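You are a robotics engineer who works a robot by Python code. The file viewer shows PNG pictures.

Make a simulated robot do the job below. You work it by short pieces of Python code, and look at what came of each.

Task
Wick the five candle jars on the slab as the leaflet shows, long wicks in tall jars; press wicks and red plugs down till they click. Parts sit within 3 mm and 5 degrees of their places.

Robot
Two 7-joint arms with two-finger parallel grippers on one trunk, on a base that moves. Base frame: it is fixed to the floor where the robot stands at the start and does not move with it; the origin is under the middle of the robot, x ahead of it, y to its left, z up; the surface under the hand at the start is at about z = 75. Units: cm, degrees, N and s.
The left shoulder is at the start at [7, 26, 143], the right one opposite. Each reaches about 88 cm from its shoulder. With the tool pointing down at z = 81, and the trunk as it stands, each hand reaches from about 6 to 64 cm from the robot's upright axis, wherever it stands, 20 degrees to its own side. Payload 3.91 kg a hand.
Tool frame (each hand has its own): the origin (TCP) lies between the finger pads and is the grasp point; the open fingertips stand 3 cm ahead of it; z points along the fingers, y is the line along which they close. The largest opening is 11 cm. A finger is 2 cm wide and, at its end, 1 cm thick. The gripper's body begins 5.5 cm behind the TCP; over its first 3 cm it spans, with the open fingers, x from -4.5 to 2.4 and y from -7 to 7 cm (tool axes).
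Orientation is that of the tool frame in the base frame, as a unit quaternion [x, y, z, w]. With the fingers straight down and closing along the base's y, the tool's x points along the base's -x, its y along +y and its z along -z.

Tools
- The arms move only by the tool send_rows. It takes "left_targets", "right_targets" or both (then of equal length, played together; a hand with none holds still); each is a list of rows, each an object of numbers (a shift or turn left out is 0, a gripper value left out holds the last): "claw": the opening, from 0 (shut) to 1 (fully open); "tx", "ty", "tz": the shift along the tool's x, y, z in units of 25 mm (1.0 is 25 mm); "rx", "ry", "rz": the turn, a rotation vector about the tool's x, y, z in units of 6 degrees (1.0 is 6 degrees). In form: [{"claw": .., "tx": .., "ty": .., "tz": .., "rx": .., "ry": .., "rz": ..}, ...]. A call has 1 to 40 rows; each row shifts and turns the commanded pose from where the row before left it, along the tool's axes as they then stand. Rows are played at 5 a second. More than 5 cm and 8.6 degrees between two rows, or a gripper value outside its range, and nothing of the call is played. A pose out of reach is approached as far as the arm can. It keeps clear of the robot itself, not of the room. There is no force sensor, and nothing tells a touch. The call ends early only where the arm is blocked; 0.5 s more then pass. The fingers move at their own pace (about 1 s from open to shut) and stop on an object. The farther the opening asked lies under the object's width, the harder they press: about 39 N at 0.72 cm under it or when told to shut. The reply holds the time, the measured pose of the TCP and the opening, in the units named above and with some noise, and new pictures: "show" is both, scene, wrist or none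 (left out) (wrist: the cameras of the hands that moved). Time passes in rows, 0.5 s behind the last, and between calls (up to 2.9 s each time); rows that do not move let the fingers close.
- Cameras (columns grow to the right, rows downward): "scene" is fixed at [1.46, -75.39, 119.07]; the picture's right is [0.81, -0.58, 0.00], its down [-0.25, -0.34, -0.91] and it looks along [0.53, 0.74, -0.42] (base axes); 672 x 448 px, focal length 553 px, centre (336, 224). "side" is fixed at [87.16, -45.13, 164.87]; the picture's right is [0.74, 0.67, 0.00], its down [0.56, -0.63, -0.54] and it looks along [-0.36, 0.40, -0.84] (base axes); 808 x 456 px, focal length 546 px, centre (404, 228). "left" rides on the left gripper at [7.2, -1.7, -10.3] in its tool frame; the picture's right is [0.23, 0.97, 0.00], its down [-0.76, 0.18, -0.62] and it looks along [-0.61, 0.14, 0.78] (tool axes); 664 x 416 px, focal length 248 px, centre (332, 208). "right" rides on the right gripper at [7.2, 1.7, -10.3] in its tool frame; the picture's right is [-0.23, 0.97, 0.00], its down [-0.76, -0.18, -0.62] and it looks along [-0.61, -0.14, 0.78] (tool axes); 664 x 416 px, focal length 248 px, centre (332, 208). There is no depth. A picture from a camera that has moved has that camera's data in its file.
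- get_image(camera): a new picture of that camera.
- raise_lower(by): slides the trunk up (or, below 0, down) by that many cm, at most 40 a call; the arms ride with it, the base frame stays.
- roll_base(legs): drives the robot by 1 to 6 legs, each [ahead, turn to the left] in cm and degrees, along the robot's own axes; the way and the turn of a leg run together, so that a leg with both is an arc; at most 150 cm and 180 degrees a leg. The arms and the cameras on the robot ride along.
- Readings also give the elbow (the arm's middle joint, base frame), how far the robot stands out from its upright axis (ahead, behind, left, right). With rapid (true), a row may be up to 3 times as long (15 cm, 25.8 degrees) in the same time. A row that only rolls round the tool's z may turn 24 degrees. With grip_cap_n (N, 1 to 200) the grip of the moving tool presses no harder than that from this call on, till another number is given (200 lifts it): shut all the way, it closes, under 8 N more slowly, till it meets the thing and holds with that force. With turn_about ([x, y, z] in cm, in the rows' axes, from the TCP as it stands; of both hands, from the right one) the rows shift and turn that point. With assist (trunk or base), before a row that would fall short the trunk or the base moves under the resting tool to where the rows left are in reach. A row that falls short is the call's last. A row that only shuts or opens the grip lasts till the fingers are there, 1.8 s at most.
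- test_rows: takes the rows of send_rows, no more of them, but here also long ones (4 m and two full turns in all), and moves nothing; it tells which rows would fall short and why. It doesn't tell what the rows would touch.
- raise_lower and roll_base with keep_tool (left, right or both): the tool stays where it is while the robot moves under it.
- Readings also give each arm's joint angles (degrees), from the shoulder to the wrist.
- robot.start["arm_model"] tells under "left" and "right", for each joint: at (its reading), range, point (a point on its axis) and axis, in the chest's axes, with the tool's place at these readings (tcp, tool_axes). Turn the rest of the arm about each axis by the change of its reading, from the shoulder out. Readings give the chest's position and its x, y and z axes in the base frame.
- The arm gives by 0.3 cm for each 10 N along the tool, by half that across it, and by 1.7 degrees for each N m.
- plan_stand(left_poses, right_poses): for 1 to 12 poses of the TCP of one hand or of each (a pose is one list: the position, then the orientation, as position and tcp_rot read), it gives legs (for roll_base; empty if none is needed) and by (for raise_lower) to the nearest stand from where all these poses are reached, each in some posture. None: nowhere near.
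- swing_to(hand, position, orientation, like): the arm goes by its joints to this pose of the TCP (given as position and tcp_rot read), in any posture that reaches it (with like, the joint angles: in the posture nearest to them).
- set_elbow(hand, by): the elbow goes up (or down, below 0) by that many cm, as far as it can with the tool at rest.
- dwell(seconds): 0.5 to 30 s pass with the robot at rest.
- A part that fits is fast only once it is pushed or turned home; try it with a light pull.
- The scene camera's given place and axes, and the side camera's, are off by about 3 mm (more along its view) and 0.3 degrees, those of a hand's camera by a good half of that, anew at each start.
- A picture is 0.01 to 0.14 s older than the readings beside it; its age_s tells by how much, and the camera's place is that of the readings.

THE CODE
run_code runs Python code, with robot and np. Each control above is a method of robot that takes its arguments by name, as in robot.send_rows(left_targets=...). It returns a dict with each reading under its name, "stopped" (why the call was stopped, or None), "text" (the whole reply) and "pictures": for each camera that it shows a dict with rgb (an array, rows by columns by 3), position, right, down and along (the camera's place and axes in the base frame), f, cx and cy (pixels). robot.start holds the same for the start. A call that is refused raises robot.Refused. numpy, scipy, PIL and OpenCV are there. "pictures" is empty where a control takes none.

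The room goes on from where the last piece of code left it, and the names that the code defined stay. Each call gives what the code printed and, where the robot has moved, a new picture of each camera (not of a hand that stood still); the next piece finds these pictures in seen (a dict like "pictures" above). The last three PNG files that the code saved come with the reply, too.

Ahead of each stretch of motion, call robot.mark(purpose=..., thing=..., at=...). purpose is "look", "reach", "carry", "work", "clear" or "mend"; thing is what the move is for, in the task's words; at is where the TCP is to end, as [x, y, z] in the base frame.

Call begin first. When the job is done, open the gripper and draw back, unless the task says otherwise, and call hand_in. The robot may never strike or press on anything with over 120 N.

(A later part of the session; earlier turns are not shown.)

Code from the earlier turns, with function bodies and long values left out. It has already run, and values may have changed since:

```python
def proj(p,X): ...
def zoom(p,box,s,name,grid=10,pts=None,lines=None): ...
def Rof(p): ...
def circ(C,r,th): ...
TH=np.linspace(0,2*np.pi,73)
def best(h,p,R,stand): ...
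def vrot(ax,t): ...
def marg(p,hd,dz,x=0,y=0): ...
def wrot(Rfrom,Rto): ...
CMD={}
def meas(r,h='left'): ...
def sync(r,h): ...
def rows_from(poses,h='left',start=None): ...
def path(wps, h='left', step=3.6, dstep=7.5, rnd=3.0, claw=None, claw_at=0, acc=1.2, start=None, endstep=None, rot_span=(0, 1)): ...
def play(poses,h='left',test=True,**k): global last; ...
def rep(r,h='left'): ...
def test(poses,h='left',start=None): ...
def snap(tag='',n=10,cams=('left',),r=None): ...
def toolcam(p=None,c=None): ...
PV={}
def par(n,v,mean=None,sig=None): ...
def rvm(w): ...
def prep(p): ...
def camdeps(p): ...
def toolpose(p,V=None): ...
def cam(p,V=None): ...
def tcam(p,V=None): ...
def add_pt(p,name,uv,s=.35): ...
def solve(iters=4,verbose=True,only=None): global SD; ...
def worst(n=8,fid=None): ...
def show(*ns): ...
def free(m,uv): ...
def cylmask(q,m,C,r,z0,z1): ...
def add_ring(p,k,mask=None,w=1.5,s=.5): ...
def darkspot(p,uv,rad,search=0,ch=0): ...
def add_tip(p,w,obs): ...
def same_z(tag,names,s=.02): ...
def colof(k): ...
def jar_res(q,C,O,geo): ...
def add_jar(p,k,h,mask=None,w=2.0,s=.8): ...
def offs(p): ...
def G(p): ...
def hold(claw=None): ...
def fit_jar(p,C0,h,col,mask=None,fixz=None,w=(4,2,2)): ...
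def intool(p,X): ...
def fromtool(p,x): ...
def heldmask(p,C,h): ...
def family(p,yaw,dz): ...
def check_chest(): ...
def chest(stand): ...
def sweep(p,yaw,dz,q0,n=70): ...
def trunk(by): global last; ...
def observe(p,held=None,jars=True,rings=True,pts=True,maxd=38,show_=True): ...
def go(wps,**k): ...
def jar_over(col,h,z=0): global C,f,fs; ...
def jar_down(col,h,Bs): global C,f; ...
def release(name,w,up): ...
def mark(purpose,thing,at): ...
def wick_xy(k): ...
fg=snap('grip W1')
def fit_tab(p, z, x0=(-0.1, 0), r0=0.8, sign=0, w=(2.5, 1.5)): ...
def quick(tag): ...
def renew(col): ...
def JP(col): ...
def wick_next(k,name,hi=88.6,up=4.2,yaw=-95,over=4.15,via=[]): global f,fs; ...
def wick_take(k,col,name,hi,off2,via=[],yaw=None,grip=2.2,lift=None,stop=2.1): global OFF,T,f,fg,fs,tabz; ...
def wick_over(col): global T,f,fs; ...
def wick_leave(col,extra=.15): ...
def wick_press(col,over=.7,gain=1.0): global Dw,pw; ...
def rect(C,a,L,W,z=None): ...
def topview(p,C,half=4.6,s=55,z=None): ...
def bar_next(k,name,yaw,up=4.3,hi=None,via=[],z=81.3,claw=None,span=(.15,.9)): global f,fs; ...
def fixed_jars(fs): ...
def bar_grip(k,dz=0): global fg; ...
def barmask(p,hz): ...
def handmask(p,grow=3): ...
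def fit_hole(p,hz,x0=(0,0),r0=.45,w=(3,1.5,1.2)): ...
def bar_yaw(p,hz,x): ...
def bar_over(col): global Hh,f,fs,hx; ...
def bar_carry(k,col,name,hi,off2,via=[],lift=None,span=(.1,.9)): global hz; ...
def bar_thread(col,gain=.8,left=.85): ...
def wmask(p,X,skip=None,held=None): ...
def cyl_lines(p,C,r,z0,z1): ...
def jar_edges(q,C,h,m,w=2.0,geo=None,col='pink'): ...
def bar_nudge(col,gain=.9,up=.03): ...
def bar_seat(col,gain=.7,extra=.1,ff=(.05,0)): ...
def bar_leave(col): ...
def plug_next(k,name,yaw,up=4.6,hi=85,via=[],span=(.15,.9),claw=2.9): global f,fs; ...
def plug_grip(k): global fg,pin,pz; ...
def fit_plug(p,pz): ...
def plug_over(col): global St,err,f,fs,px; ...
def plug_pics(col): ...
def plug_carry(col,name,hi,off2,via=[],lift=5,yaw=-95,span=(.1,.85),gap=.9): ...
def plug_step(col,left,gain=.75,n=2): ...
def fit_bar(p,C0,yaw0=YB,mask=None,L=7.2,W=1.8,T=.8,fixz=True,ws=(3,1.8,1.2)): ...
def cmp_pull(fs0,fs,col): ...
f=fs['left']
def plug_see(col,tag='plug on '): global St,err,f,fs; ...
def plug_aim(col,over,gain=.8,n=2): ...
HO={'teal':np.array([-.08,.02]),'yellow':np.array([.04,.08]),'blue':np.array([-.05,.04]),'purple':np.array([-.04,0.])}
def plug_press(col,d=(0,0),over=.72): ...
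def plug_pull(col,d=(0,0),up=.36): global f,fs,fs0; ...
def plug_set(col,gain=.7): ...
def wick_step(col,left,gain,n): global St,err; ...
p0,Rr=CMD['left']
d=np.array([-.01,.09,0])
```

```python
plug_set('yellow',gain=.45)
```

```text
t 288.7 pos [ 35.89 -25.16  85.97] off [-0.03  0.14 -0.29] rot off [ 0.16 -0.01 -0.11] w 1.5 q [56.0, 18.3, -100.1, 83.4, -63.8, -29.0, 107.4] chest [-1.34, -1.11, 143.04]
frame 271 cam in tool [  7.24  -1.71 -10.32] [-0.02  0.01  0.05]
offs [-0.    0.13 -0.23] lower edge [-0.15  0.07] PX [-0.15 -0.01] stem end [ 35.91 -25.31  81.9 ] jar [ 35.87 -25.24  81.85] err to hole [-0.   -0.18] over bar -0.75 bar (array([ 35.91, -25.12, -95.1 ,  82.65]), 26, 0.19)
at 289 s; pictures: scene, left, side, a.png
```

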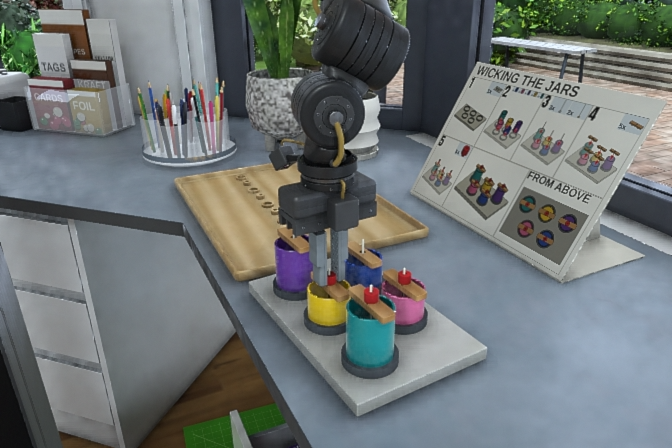

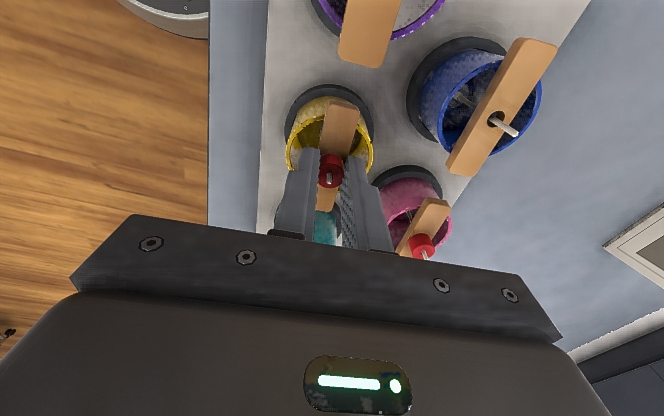

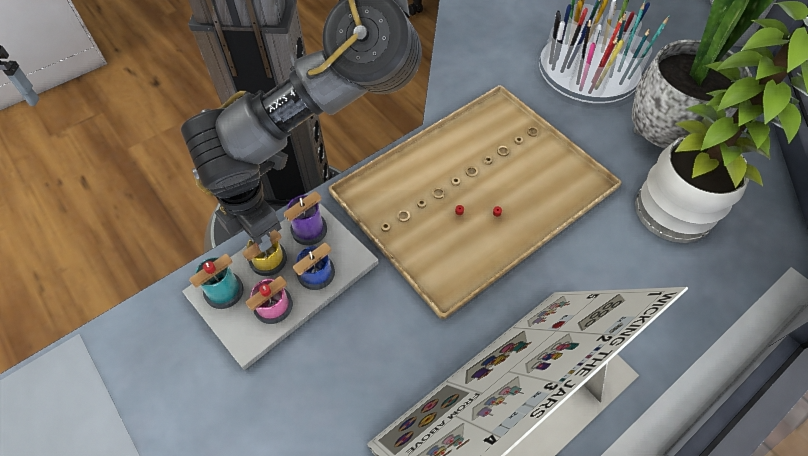

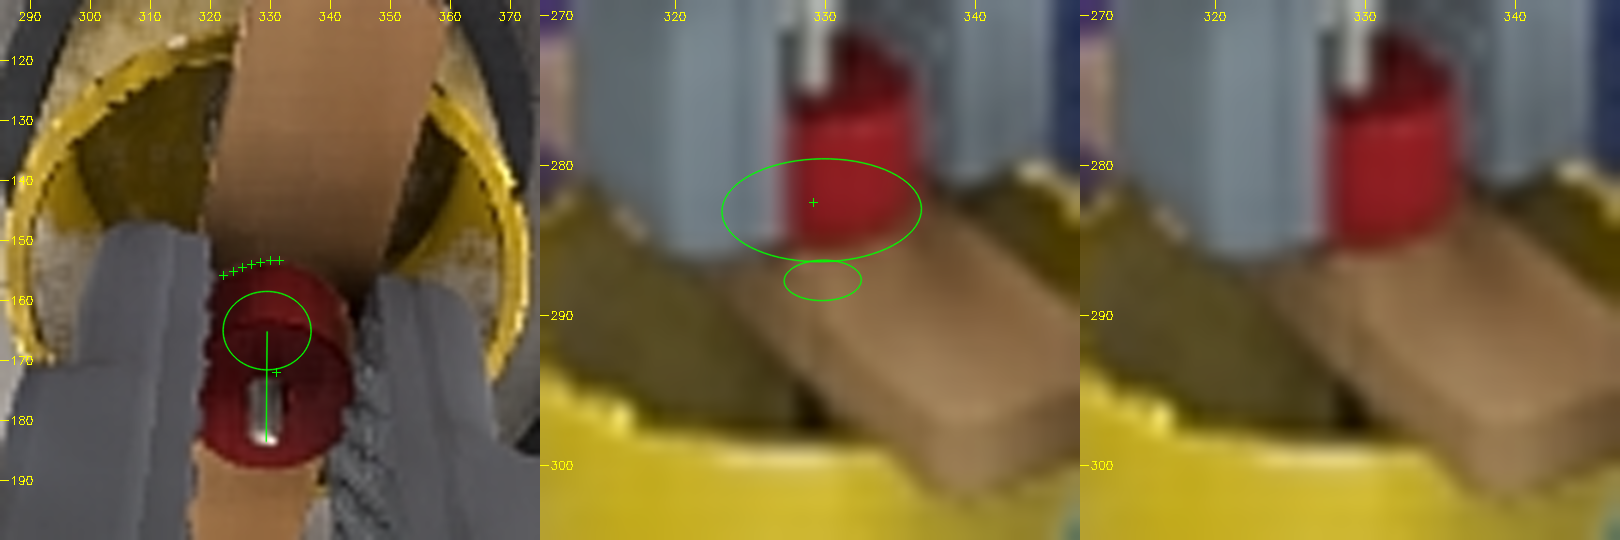

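```python
r=release('red plug on the yellow jar',2.35,4.6)
OFF=np.array([-.04,.12,-.08])
plug_next('P4','red plug for the blue jar',-95,up=4.7,hi=86.0,via=[(44.5,-13.5,90.3)])
print(offs(f))
```

```text
t 289.2 pos [ 35.91 -25.08  85.89] off [-0.01  0.22 -0.37] rot off [ 0.08 -0.08 -0.11] w 2.38 q [56.0, 18.3, -100.2, 83.4, -63.8, -29.2, 107.5] chest [-1.33, -1.12, 143.03]
t 292.8 pos [54.94  6.99 81.1 ] off [ 0.04 -0.13 -0.2 ] rot off [ 0.07 -0.25 -0.03] w 2.85 q [41.6, 61.6, -106.4, 87.9, -28.1, -18.6, 65.0] chest [-1.38, -1.11, 143.14]
frame 274 cam in tool [  7.34  -1.81 -10.25] [-0.2  -0.04  0.14]
cost 2775.0 step 0.0
{'P4': 1, 'P5': 1, 'H2': 1, 'H3': 1}
[(0.4, (274, 'H3')), (0.3, (274, 'P4')), (0.1, (274, 'H2')), (0.1, (274, 'P5'))]
frame corr [-0.05  0.01  0.03  0.01  0.02 -0.  ] offs (array([-0.06, -0.07, -0.19]), array([ 0.  , -0.26, -0.12]))
plug in tool [ 0.19 -0.01  3.93]
(array([-0.06, -0.07, -0.19]), array([ 0.  , -0.26, -0.12]))
at 293 s; pictures: scene, left, side, a.png
```

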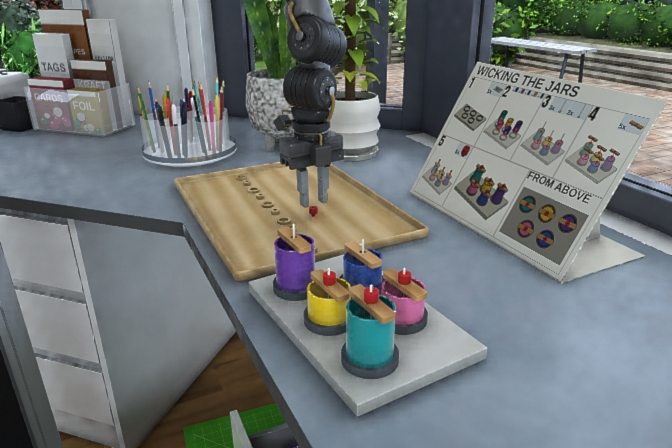

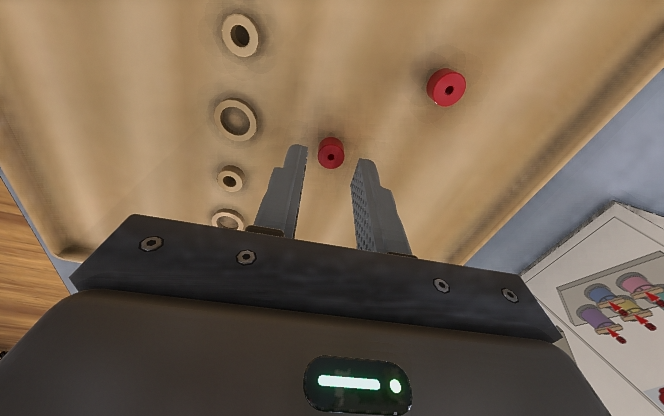

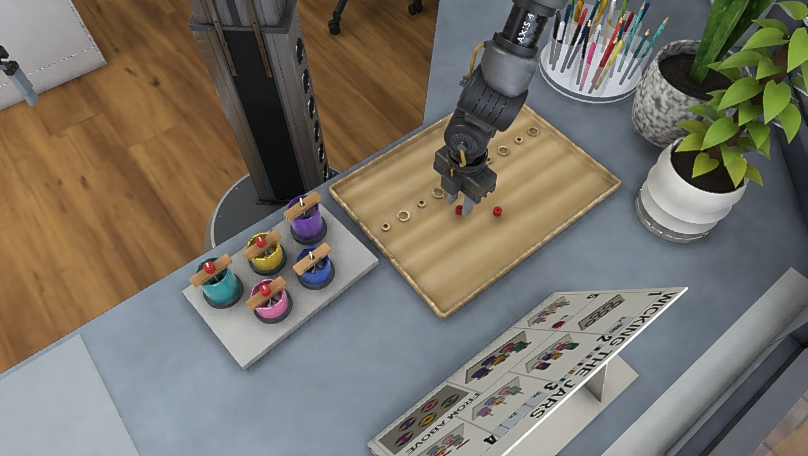

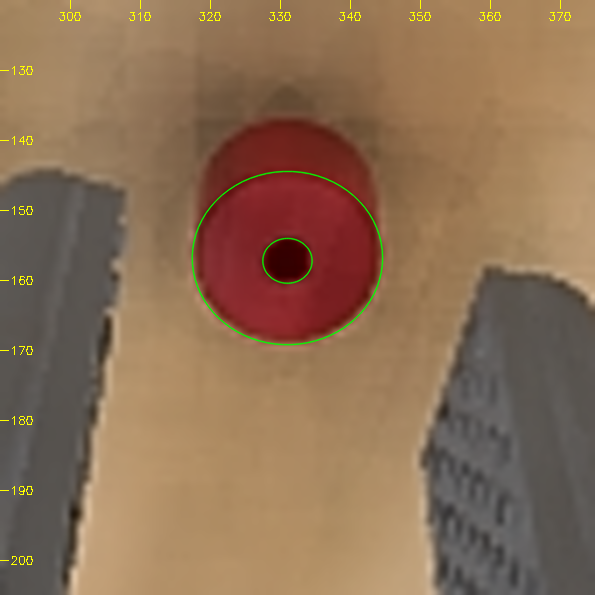

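```python
OFF=np.array([-.03,.05,-.10])
plug_grip('P4')
g=cam(fg);zoom(g,(290,120,375,205),7,'a.png',lines=[proj(g,circ(PV['P4'],r_,TH)) for r_ in(.22,.85)])
```

```text
t 293.5 pos [54.97  7.35 79.38] off [ 0.08  0.16 -0.02] rot off [ 0.07 -0.25 -0.03] w 2.85 q [39.6, 59.6, -106.4, 84.0, -26.1, -17.2, 64.0] chest [-1.36, -1.09, 143.15]
frame 277 cam in tool [  7.23  -1.83 -10.29] [-0.21  0.05  0.16]
plug in tool [-0.13  0.02  2.15]
t 294.3 pos [54.83  7.35 79.42] off [-0.06  0.16  0.02] rot off [-0.01 -0.32 -0.11] w 1.54 q [39.6, 59.7, -106.4, 84.2, -26.0, -17.4, 64.0] chest [-1.38, -1.09, 143.15]
frame 278 cam in tool [  7.27  -1.57 -10.2 ] [-0.04 -0.03  0.12]
plug in tool [-0.16  0.06  2.17] (array([-0.14, -0.  ,  2.17]), array([-0.17, -0.02]))
at 294 s; pictures: scene, left, side, a.png
```

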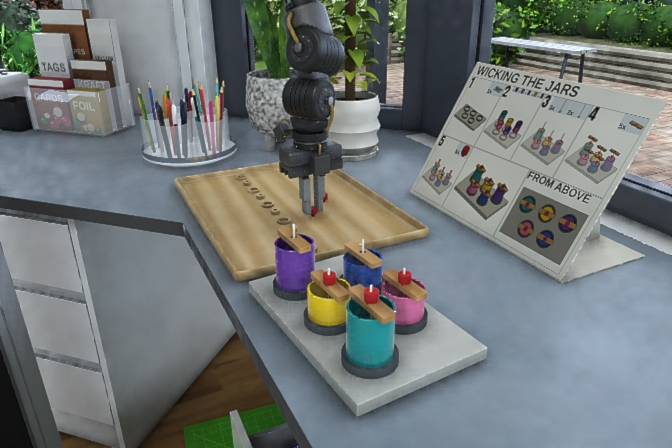

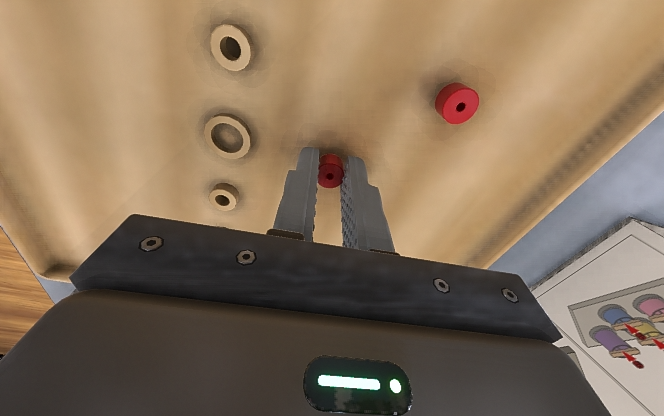

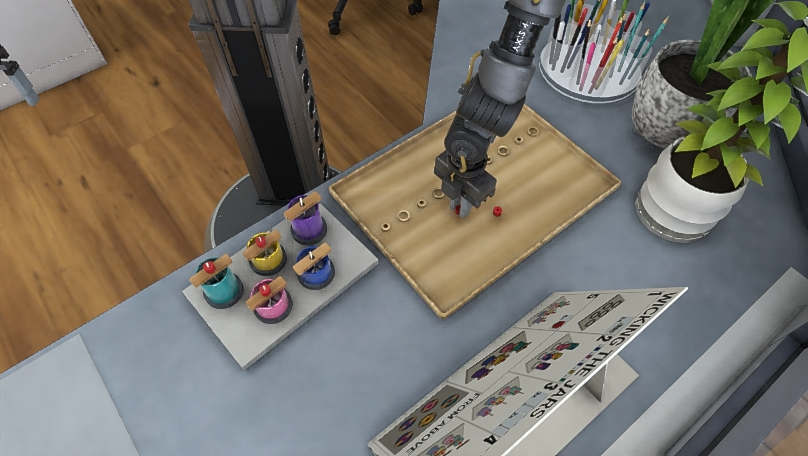

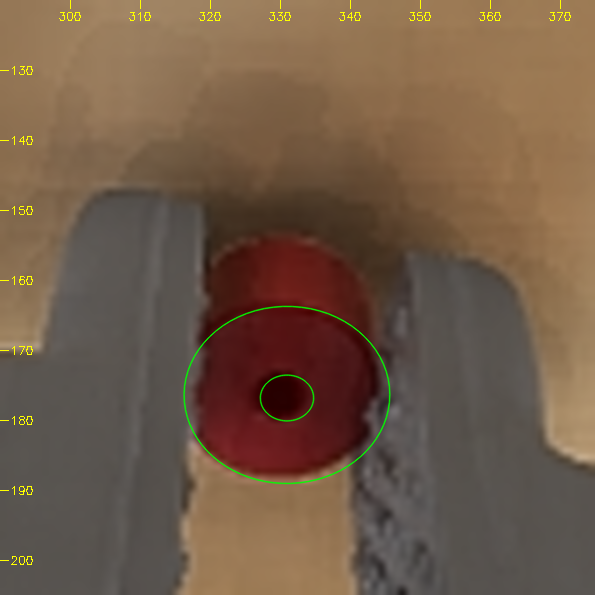

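```python
pz=2.17;PX=np.array([-.15,-.005])
plug_carry('blue','red plug for the blue jar',90.4,np.array([-.05,.27-.15,-.16]),via=[(49.5,-7.5,90.0)],lift=4.5,gap=.75)
St=fromtool(f,[PX[0],PX[1],pz+1.9]);err=St[:2]-JP('blue')[:2];print('err',err)
```

```text
t 297.7 pos [ 44.45 -21.3   89.69] off [-0.08  0.11 -0.  ] rot off [-0.01 -0.32 -0.11] w 1.53 q [60.1, 31.0, -98.8, 90.4, -64.3, -25.4, 101.9] chest [-1.38, -1.1, 143.12]
frame 279 cam in tool [  7.46  -1.81 -10.46] [-0.07  0.05  0.04]
cost 2807.3 step 0.0
{'Rteal': 9, 'Ryellow': 17, 'Rpurple': 9, 'Rblue': 14, 'Spink+': 17, 'Syellow+': 56, 'Steal+': 2, 'Spurple+': 39, 'Sblue+': 47}
[(0.5, (279, 'Sblue+')), (0.5, (279, 'Spurple+')), (0.5, (279, 'Steal+')), (0.4, (279, 'Spink+'))]
frame corr [-0.   -0.02  0.01  0.03 -0.    0.05] offs (array([-0.13,  0.21,  0.09]), array([ 0.01, -0.36, -0.08]))
bore [-0.13 -0.01  2.17] lower edge [-0.19  0.02] stem end [ 44.41 -21.33  85.71] jar [ 44.48 -21.29  81.83] err [-0.07 -0.04] over wick 1.0
err [-0.07 -0.06]
at 298 s; pictures: scene, left, side, a.png
```

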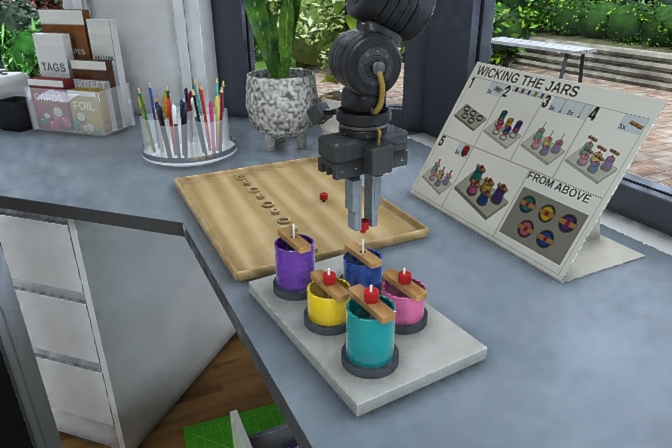

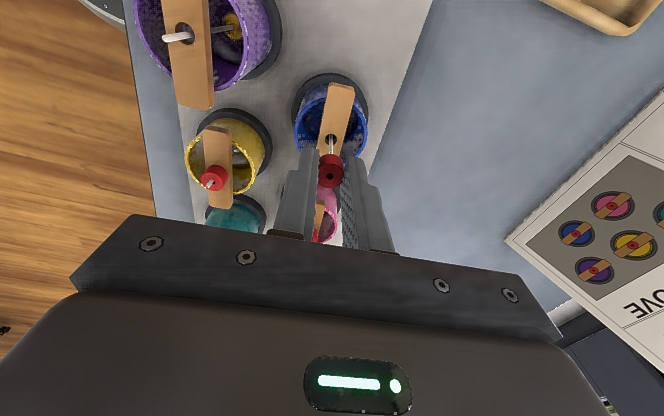

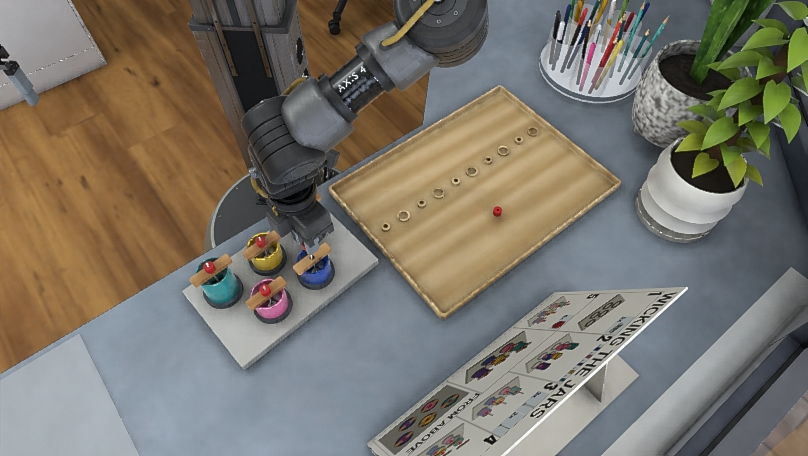

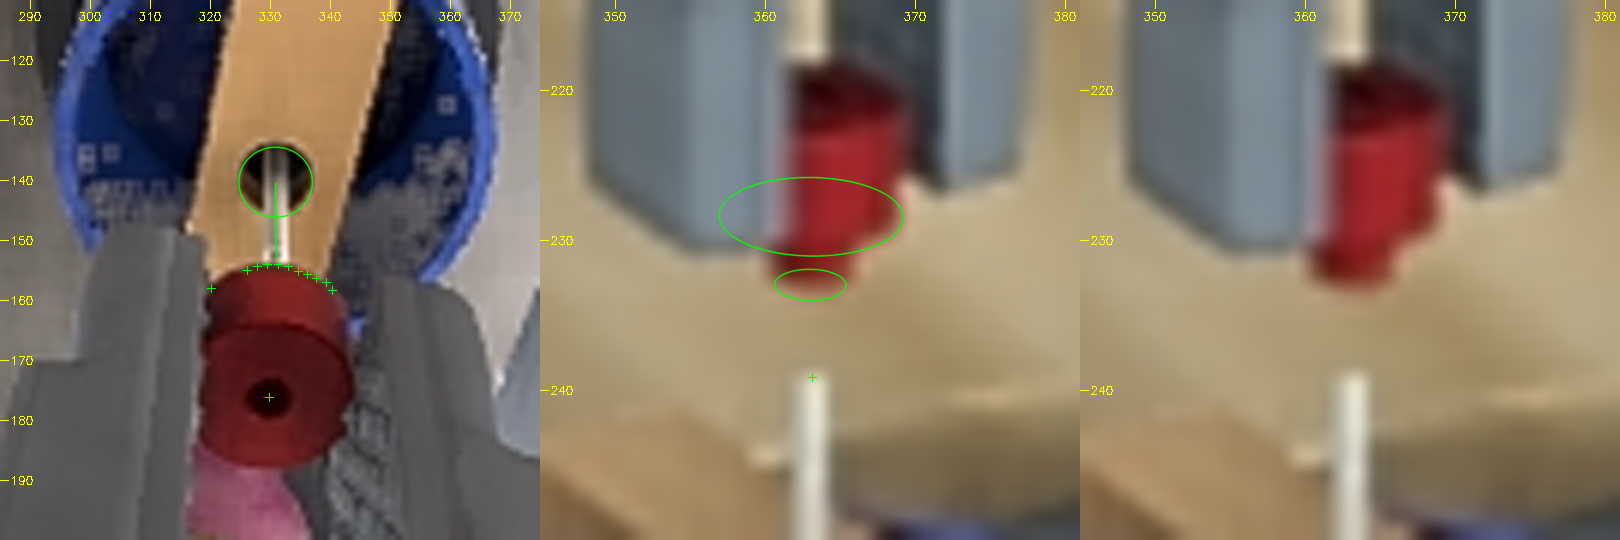

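```python
wick_step('blue',.3,.35,2)
```

```text
t 298.5 pos [ 44.37 -21.16  88.85] off [-0.18  0.23 -0.15] rot off [ 0.06 -0.41 -0.11] w 1.53 q [59.3, 30.7, -99.0, 89.0, -63.2, -25.5, 100.6] chest [-1.39, -1.13, 143.12]
frame 282 cam in tool [  7.31  -1.71 -10.37] [ 0.06 -0.09  0.1 ]
cost 2841.3 step 0.0
{'Rteal': 9, 'Ryellow': 17, 'Rpurple': 10, 'Rblue': 14, 'Spink+': 11, 'Syellow+': 56, 'Steal+': 1, 'Spurple+': 37, 'Sblue+': 45}
[(0.5, (282, 'Spurple+')), (0.5, (282, 'Sblue+')), (0.5, (282, 'Steal+')), (0.5, (282, 'Rpurple'))]
frame corr [ 0.04 -0.08  0.08 -0.04  0.02  0.11] offs (array([-0.15,  0.2 , -0.03]), array([ 0.07, -0.38, -0.08]))
bore [-0.13 -0.    2.17] lower edge [-0.19  0.02] stem end [ 44.42 -21.32  84.9 ] jar [ 44.48 -21.29  81.83] err [-0.06 -0.03] over wick 0.18
err [-0.07 -0.05] offs [-0.15  0.2  -0.03]
at 298 s; pictures: scene, left, side, a.png
```

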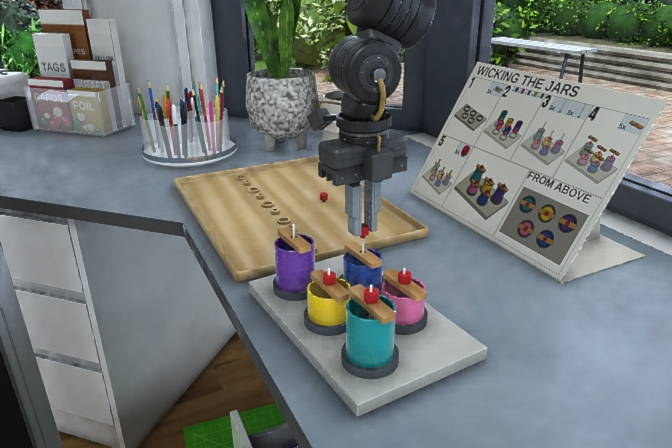

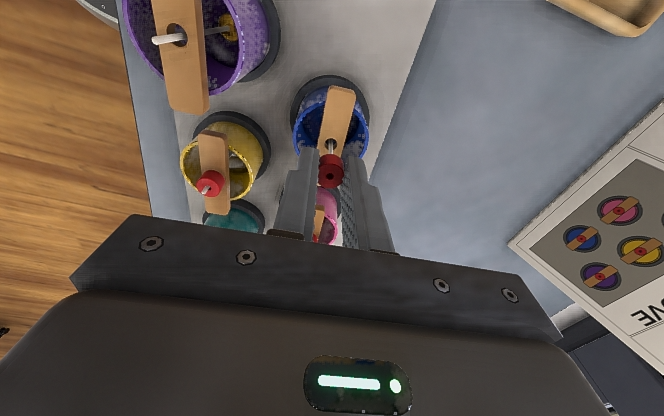

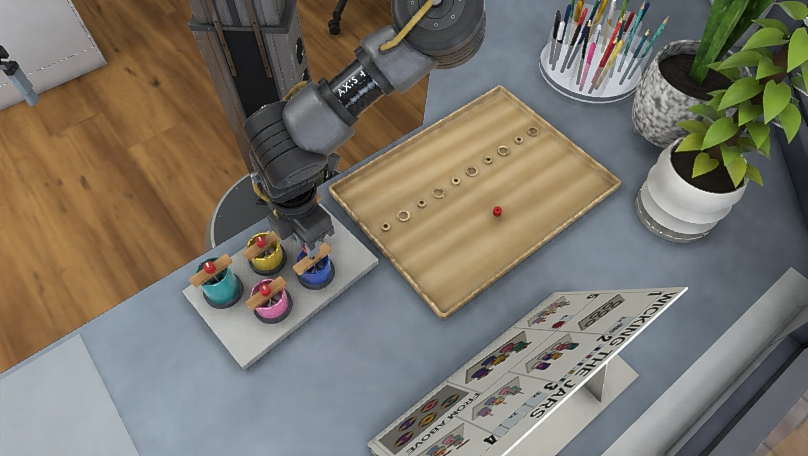

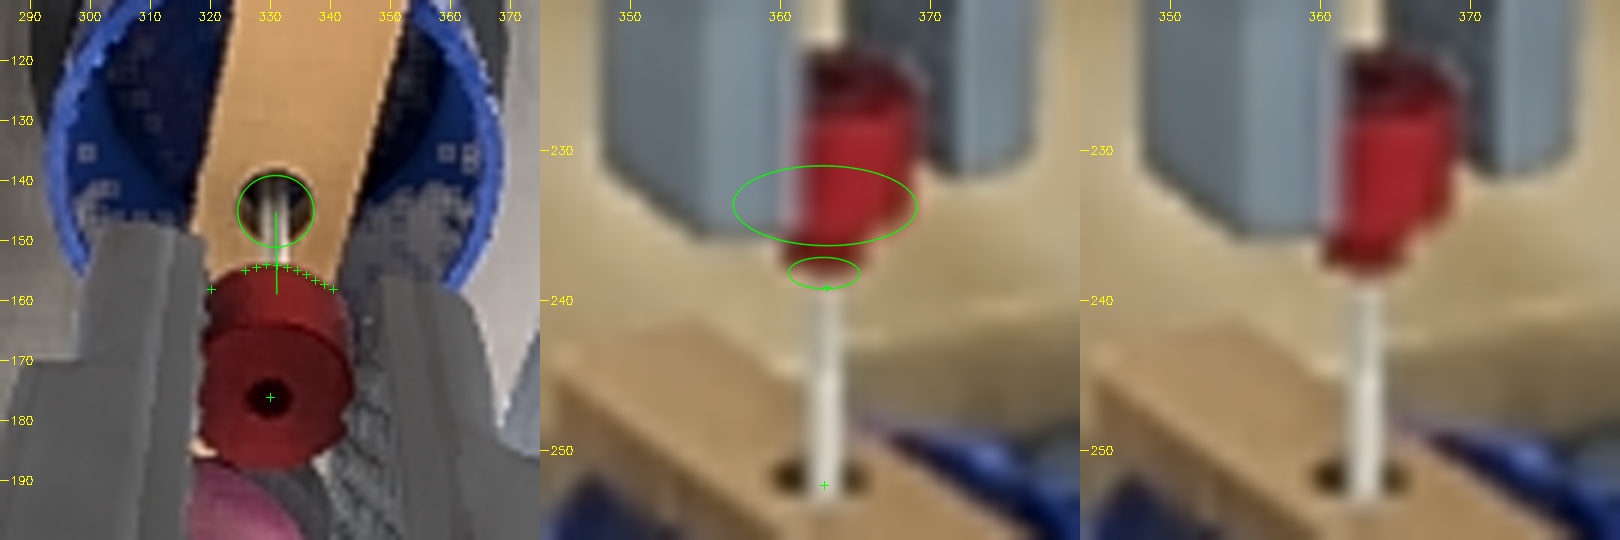

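```python
mark('work','red plug on the blue jar',[44.48,-21.13,86.0])
wick_step('blue',-.4,.7,4)
```

```text
t 299.4 pos [ 44.47 -21.24  88.32] off [-0.13  0.12 -0.09] rot off [-0.01 -0.16 -0.11] w 1.53 q [58.7, 30.4, -99.2, 87.8, -62.2, -25.5, 99.6] chest [-1.4, -1.14, 143.12]
frame 285 cam in tool [  7.23  -1.7  -10.22] [-0.09  0.18  0.09]
cost 2881.2 step 0.0
{'Rteal': 8, 'Ryellow': 17, 'Rpurple': 10, 'Rblue': 14, 'Spink+': 11, 'Syellow+': 56, 'Spurple+': 35, 'Sblue+': 45}
[(0.9, (285, 'Spink+')), (0.5, (285, 'Spurple+')), (0.5, (285, 'Sblue+')), (0.5, (285, 'Syellow+'))]
frame corr [-0.03  0.03  0.02  0.04 -0.02  0.04] offs (array([-0.16,  0.15, -0.11]), array([ 0.01, -0.28, -0.06]))
bore [-0.13 -0.    2.17] lower edge [-0.17  0.04] stem end [ 44.45 -21.34  84.23] jar [ 44.48 -21.29  81.83] err [-0.03 -0.05] over wick -0.48
err [-0.03 -0.07] offs [-0.16  0.15 -0.11]
at 299 s; pictures: scene, left, side, a.png
```

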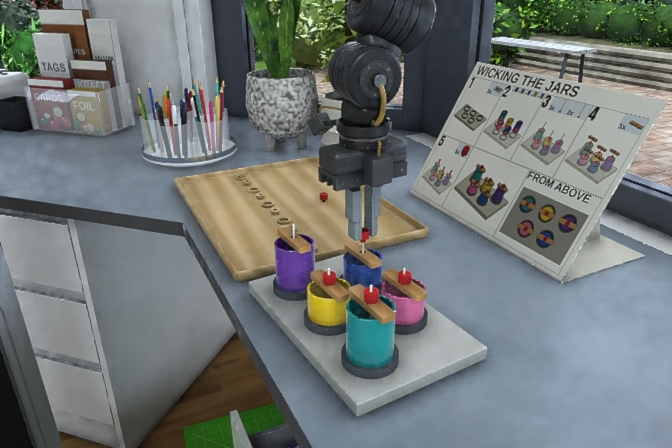

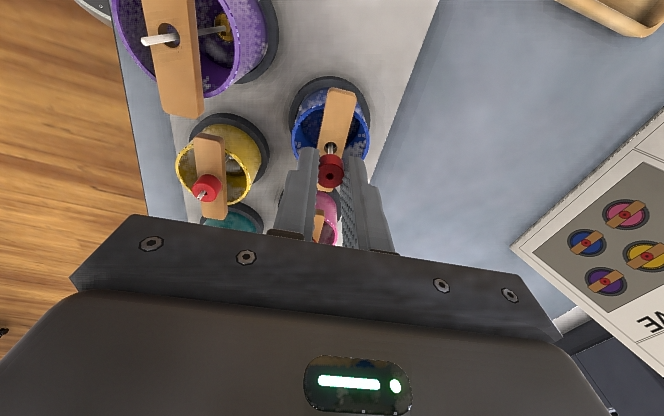

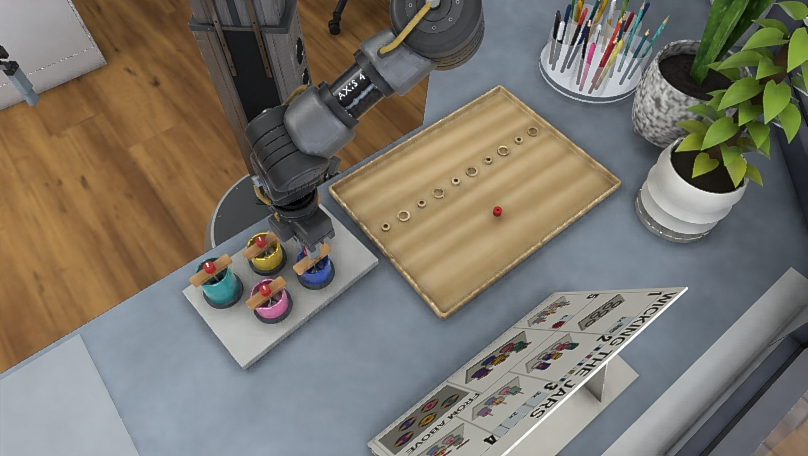

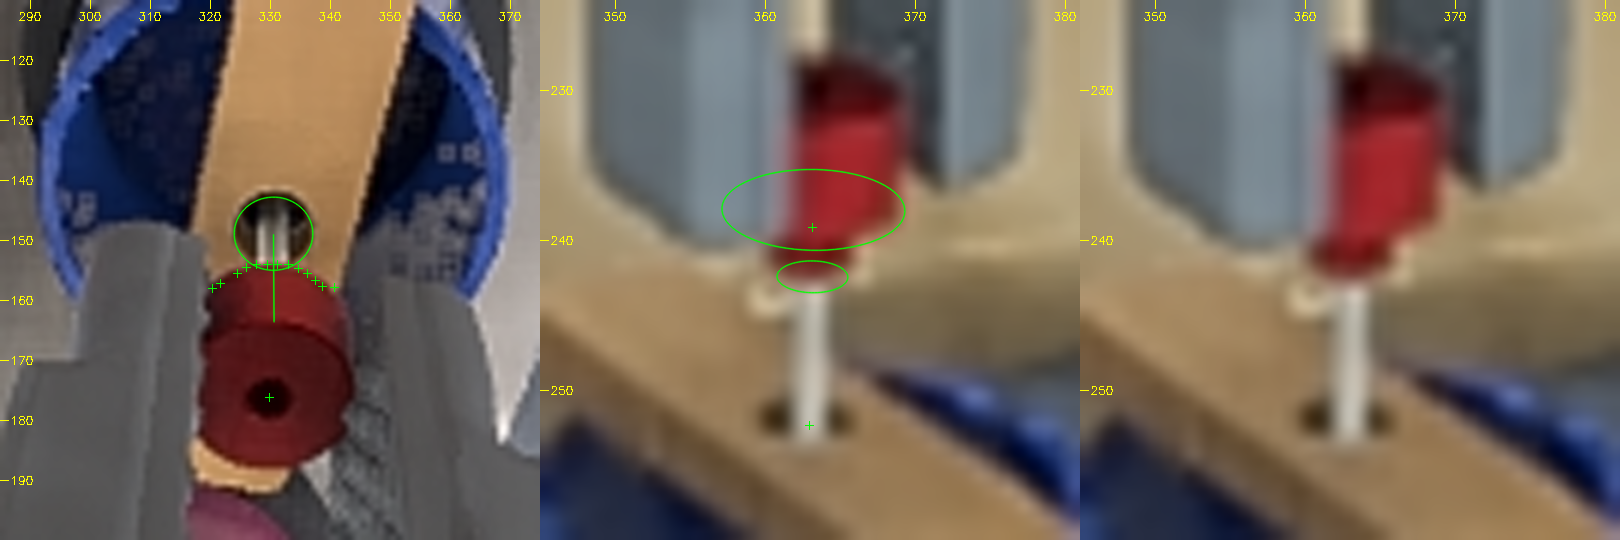

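```python
HO['blue']=np.array([.0,.06])
err=St[:2]-JP('blue')[:2]-HO['blue'];print(err)
plug_aim('blue',.12,gain=.75,n=3)
```

```text
[-0.03 -0.13]
t 300.4 pos [ 44.59 -21.03  86.66] off [-0.04  0.23 -0.28] rot off [-0.1  -0.4  -0.11] w 1.53 q [57.2, 29.8, -99.6, 85.0, -59.9, -25.5, 97.1] chest [-1.39, -1.14, 143.12]
frame 288 cam in tool [  7.23  -1.67 -10.4 ] [0.07 0.07 0.06]
offs [-0.11  0.22 -0.2 ] lower edge [-0.18 -0.  ] PX [-0.15 -0.01] stem end [ 44.53 -21.18  82.66] jar [ 44.48 -21.29  81.83] err to hole [0.05 0.05] over bar 0.03 bar (array([ 44.51, -21.18, -94.86,  82.63]), 33, 0.16)
at 300 s; pictures: scene, left, side, a.png
```

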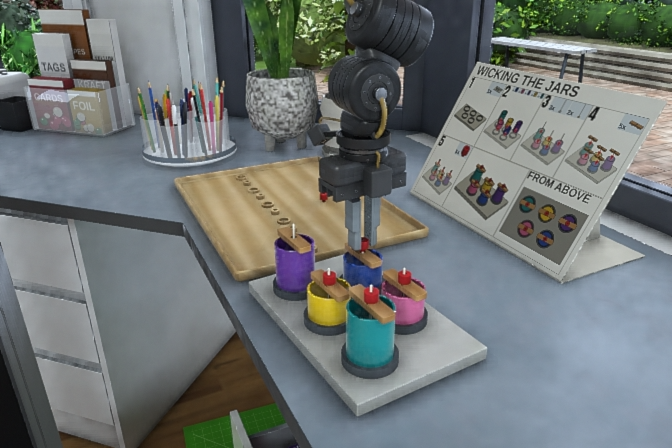

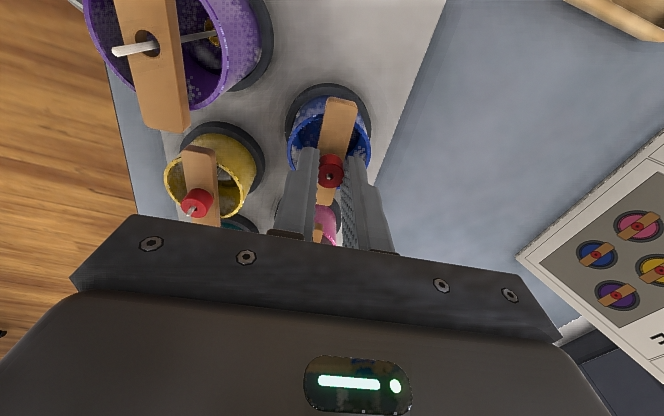

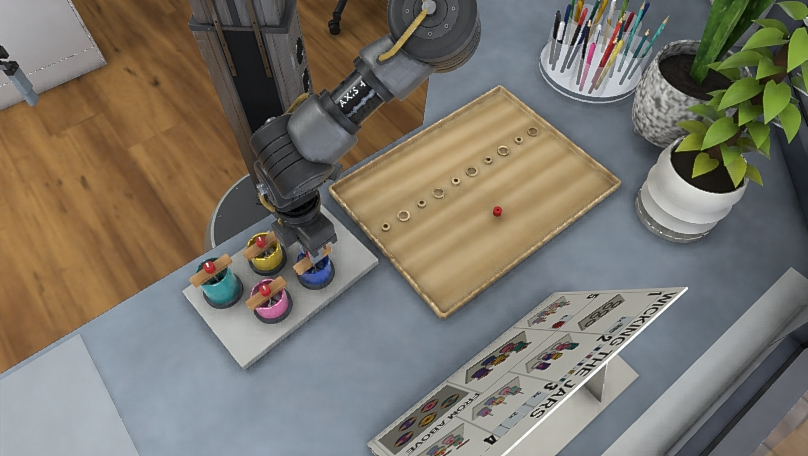

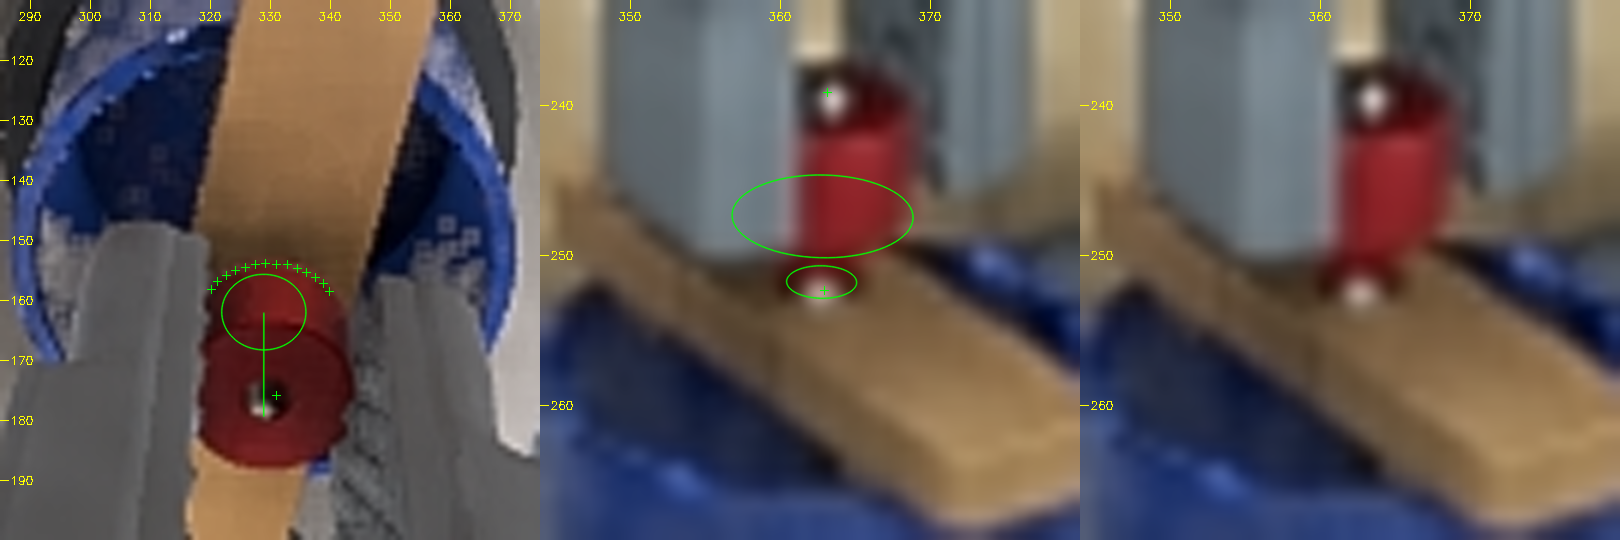

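```python
err=np.array([.02,.0])
plug_aim('blue',-.38,gain=.5,n=2)
```

```text
t 301.0 pos [ 44.55 -21.09  86.36] off [-0.07  0.17 -0.17] rot off [-0.09 -0.24 -0.11] w 1.53 q [56.9, 29.6, -99.7, 84.1, -59.3, -25.4, 96.3] chest [-1.4, -1.14, 143.12]
frame 291 cam in tool [  7.23  -1.73 -10.24] [0.07 0.09 0.08]
offs [-0.04  0.19 -0.21] lower edge [-0.18  0.  ] PX [-0.15 -0.01] stem end [ 44.58 -21.22  82.25] jar [ 44.48 -21.29  81.83] err to hole [0.1  0.01] over bar -0.39 bar (array([ 44.55, -21.2 , -94.66,  82.63]), 32, 0.17)
at 301 s; pictures: scene, left, side, a.png
```

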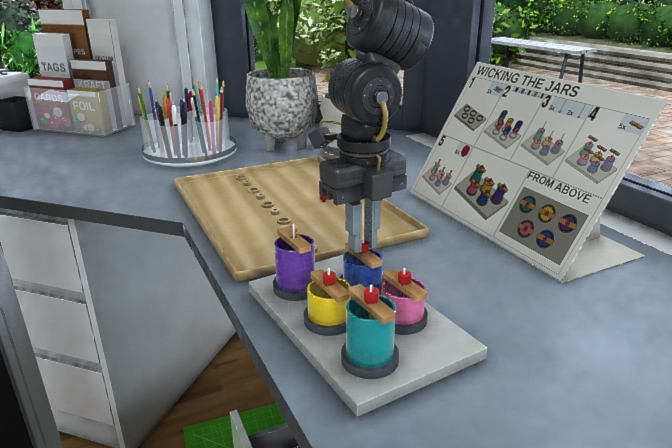

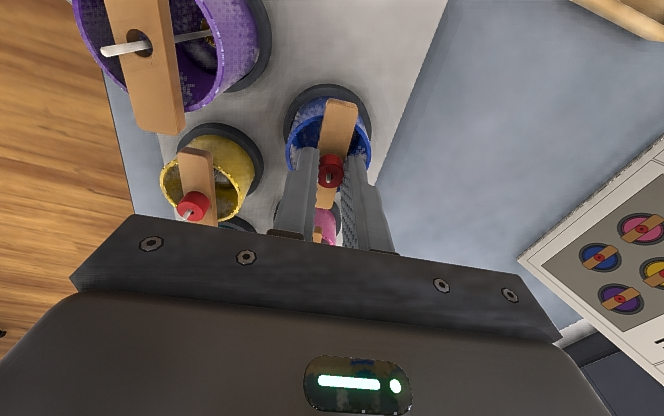

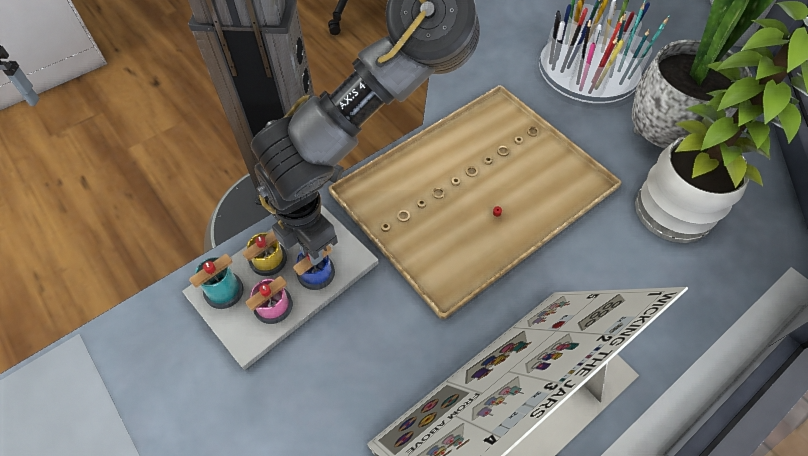

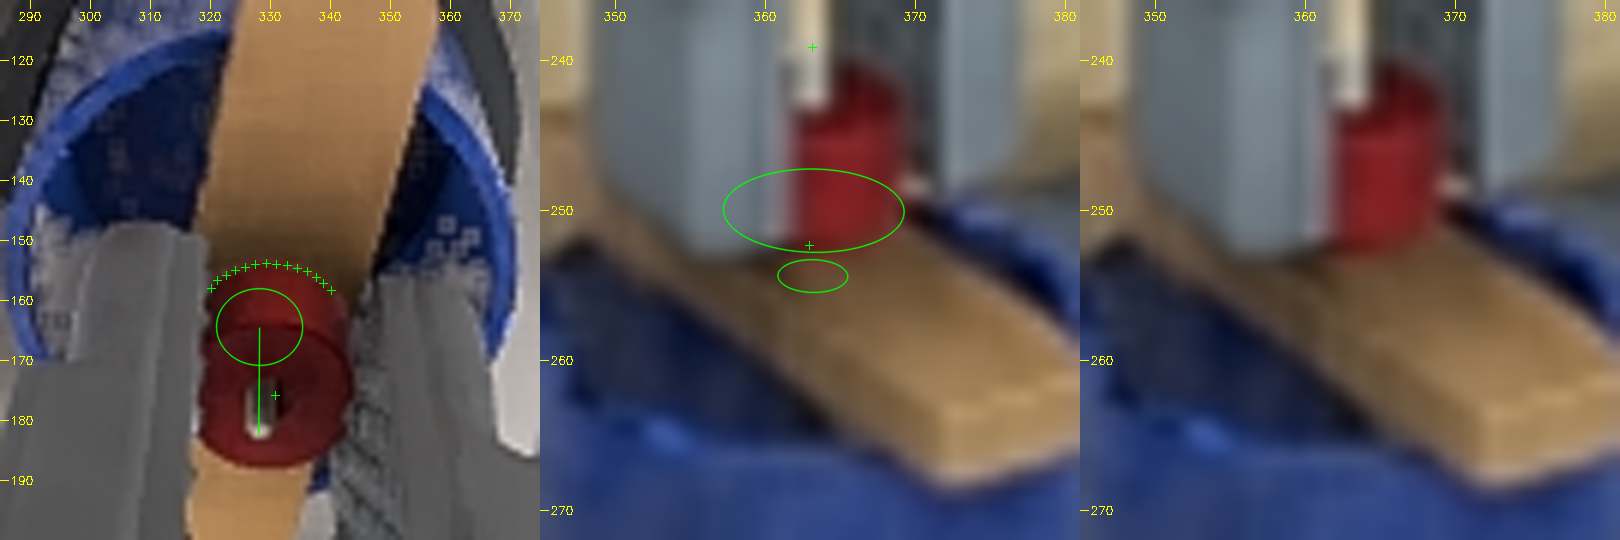

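```python
plug_press('blue',(-.05,-.03),over=.74)
```

```text
t 302.1 pos [ 44.5  -21.06  86.08] off [-0.07  0.23  0.67] rot off [-0.18 -0.48 -0.11] w 1.53 q [56.5, 29.2, -99.7, 83.0, -58.7, -25.4, 95.6] chest [-1.66, -0.92, 143.17]
frame 294 cam in tool [  7.27  -1.76 -10.23] [-0.04  0.14  0.03]
offs [-0.03  0.22  0.61] lower edge [-0.18  0.01] PX [-0.15 -0.01] stem end [ 44.56 -21.23  81.96] jar [ 44.48 -21.29  81.83] err to hole [ 0.08 -0.  ] over bar -0.68 bar (array([ 44.55, -21.21, -94.59,  82.63]), 31, 0.09)
at 302 s; pictures: scene, side, a.png
```

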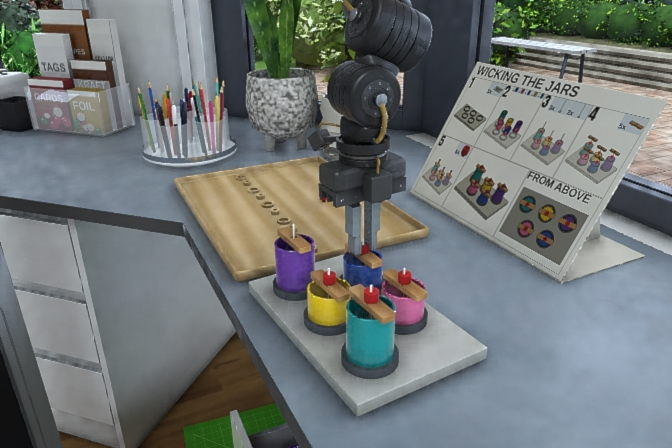

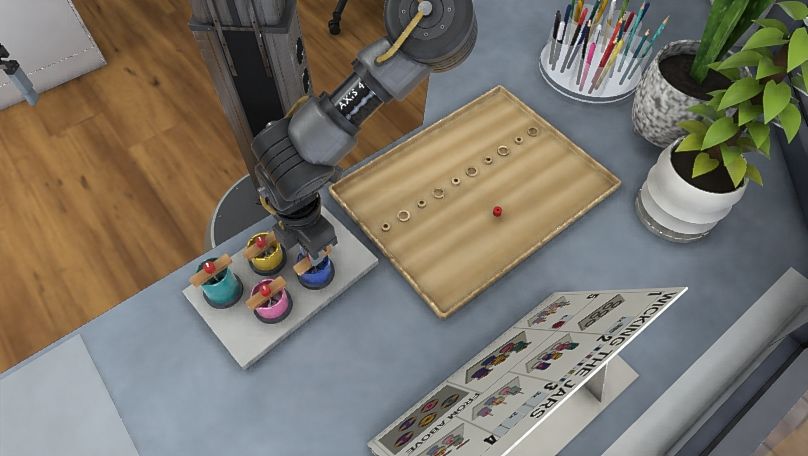

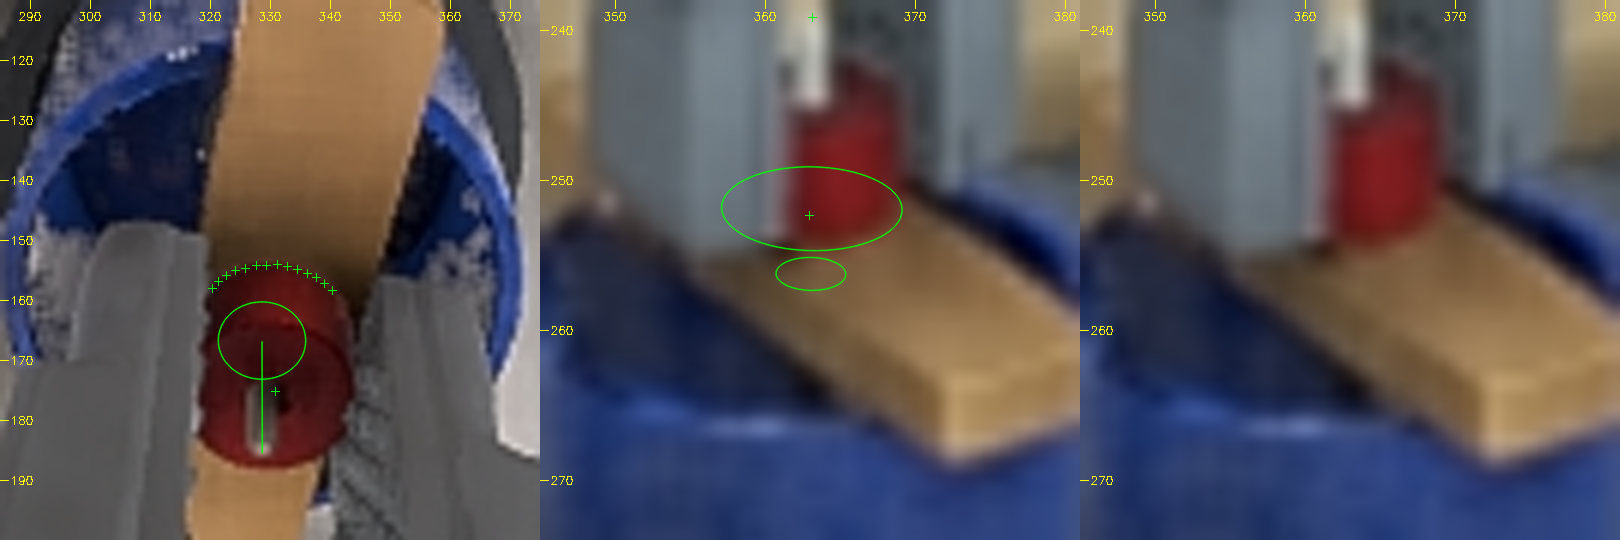

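```python
plug_pull('blue',(-.02,-.04),up=.38)
```

```text
t 303.1 pos [ 44.35 -21.02  86.27] off [-0.2   0.31 -0.29] rot off [-0.01 -0.32 -0.11] w 1.53 q [56.7, 29.6, -99.4, 84.2, -59.5, -25.7, 96.4] chest [-1.36, -1.01, 143.23]
frame 297 cam in tool [  7.27  -1.54 -10.41] [-0.09  0.06  0.06]
offs [-0.07  0.26 -0.23] lower edge [-0.18 -0.  ] PX [-0.15 -0.01] stem end [ 44.48 -21.22  82.26] jar [ 44.48 -21.29  81.83] err to hole [0.   0.01] over bar -0.38 bar (array([ 44.52, -21.27, -94.49,  82.63]), 30, 0.3)
bar, free height: before (array([ 44.54, -21.19, -94.62,  82.69]), 32, 0.16) after (array([ 44.48, -21.18, -94.56,  82.97]), 33, 0.1)
at 303 s; pictures: scene, side, a.png, b.png
```

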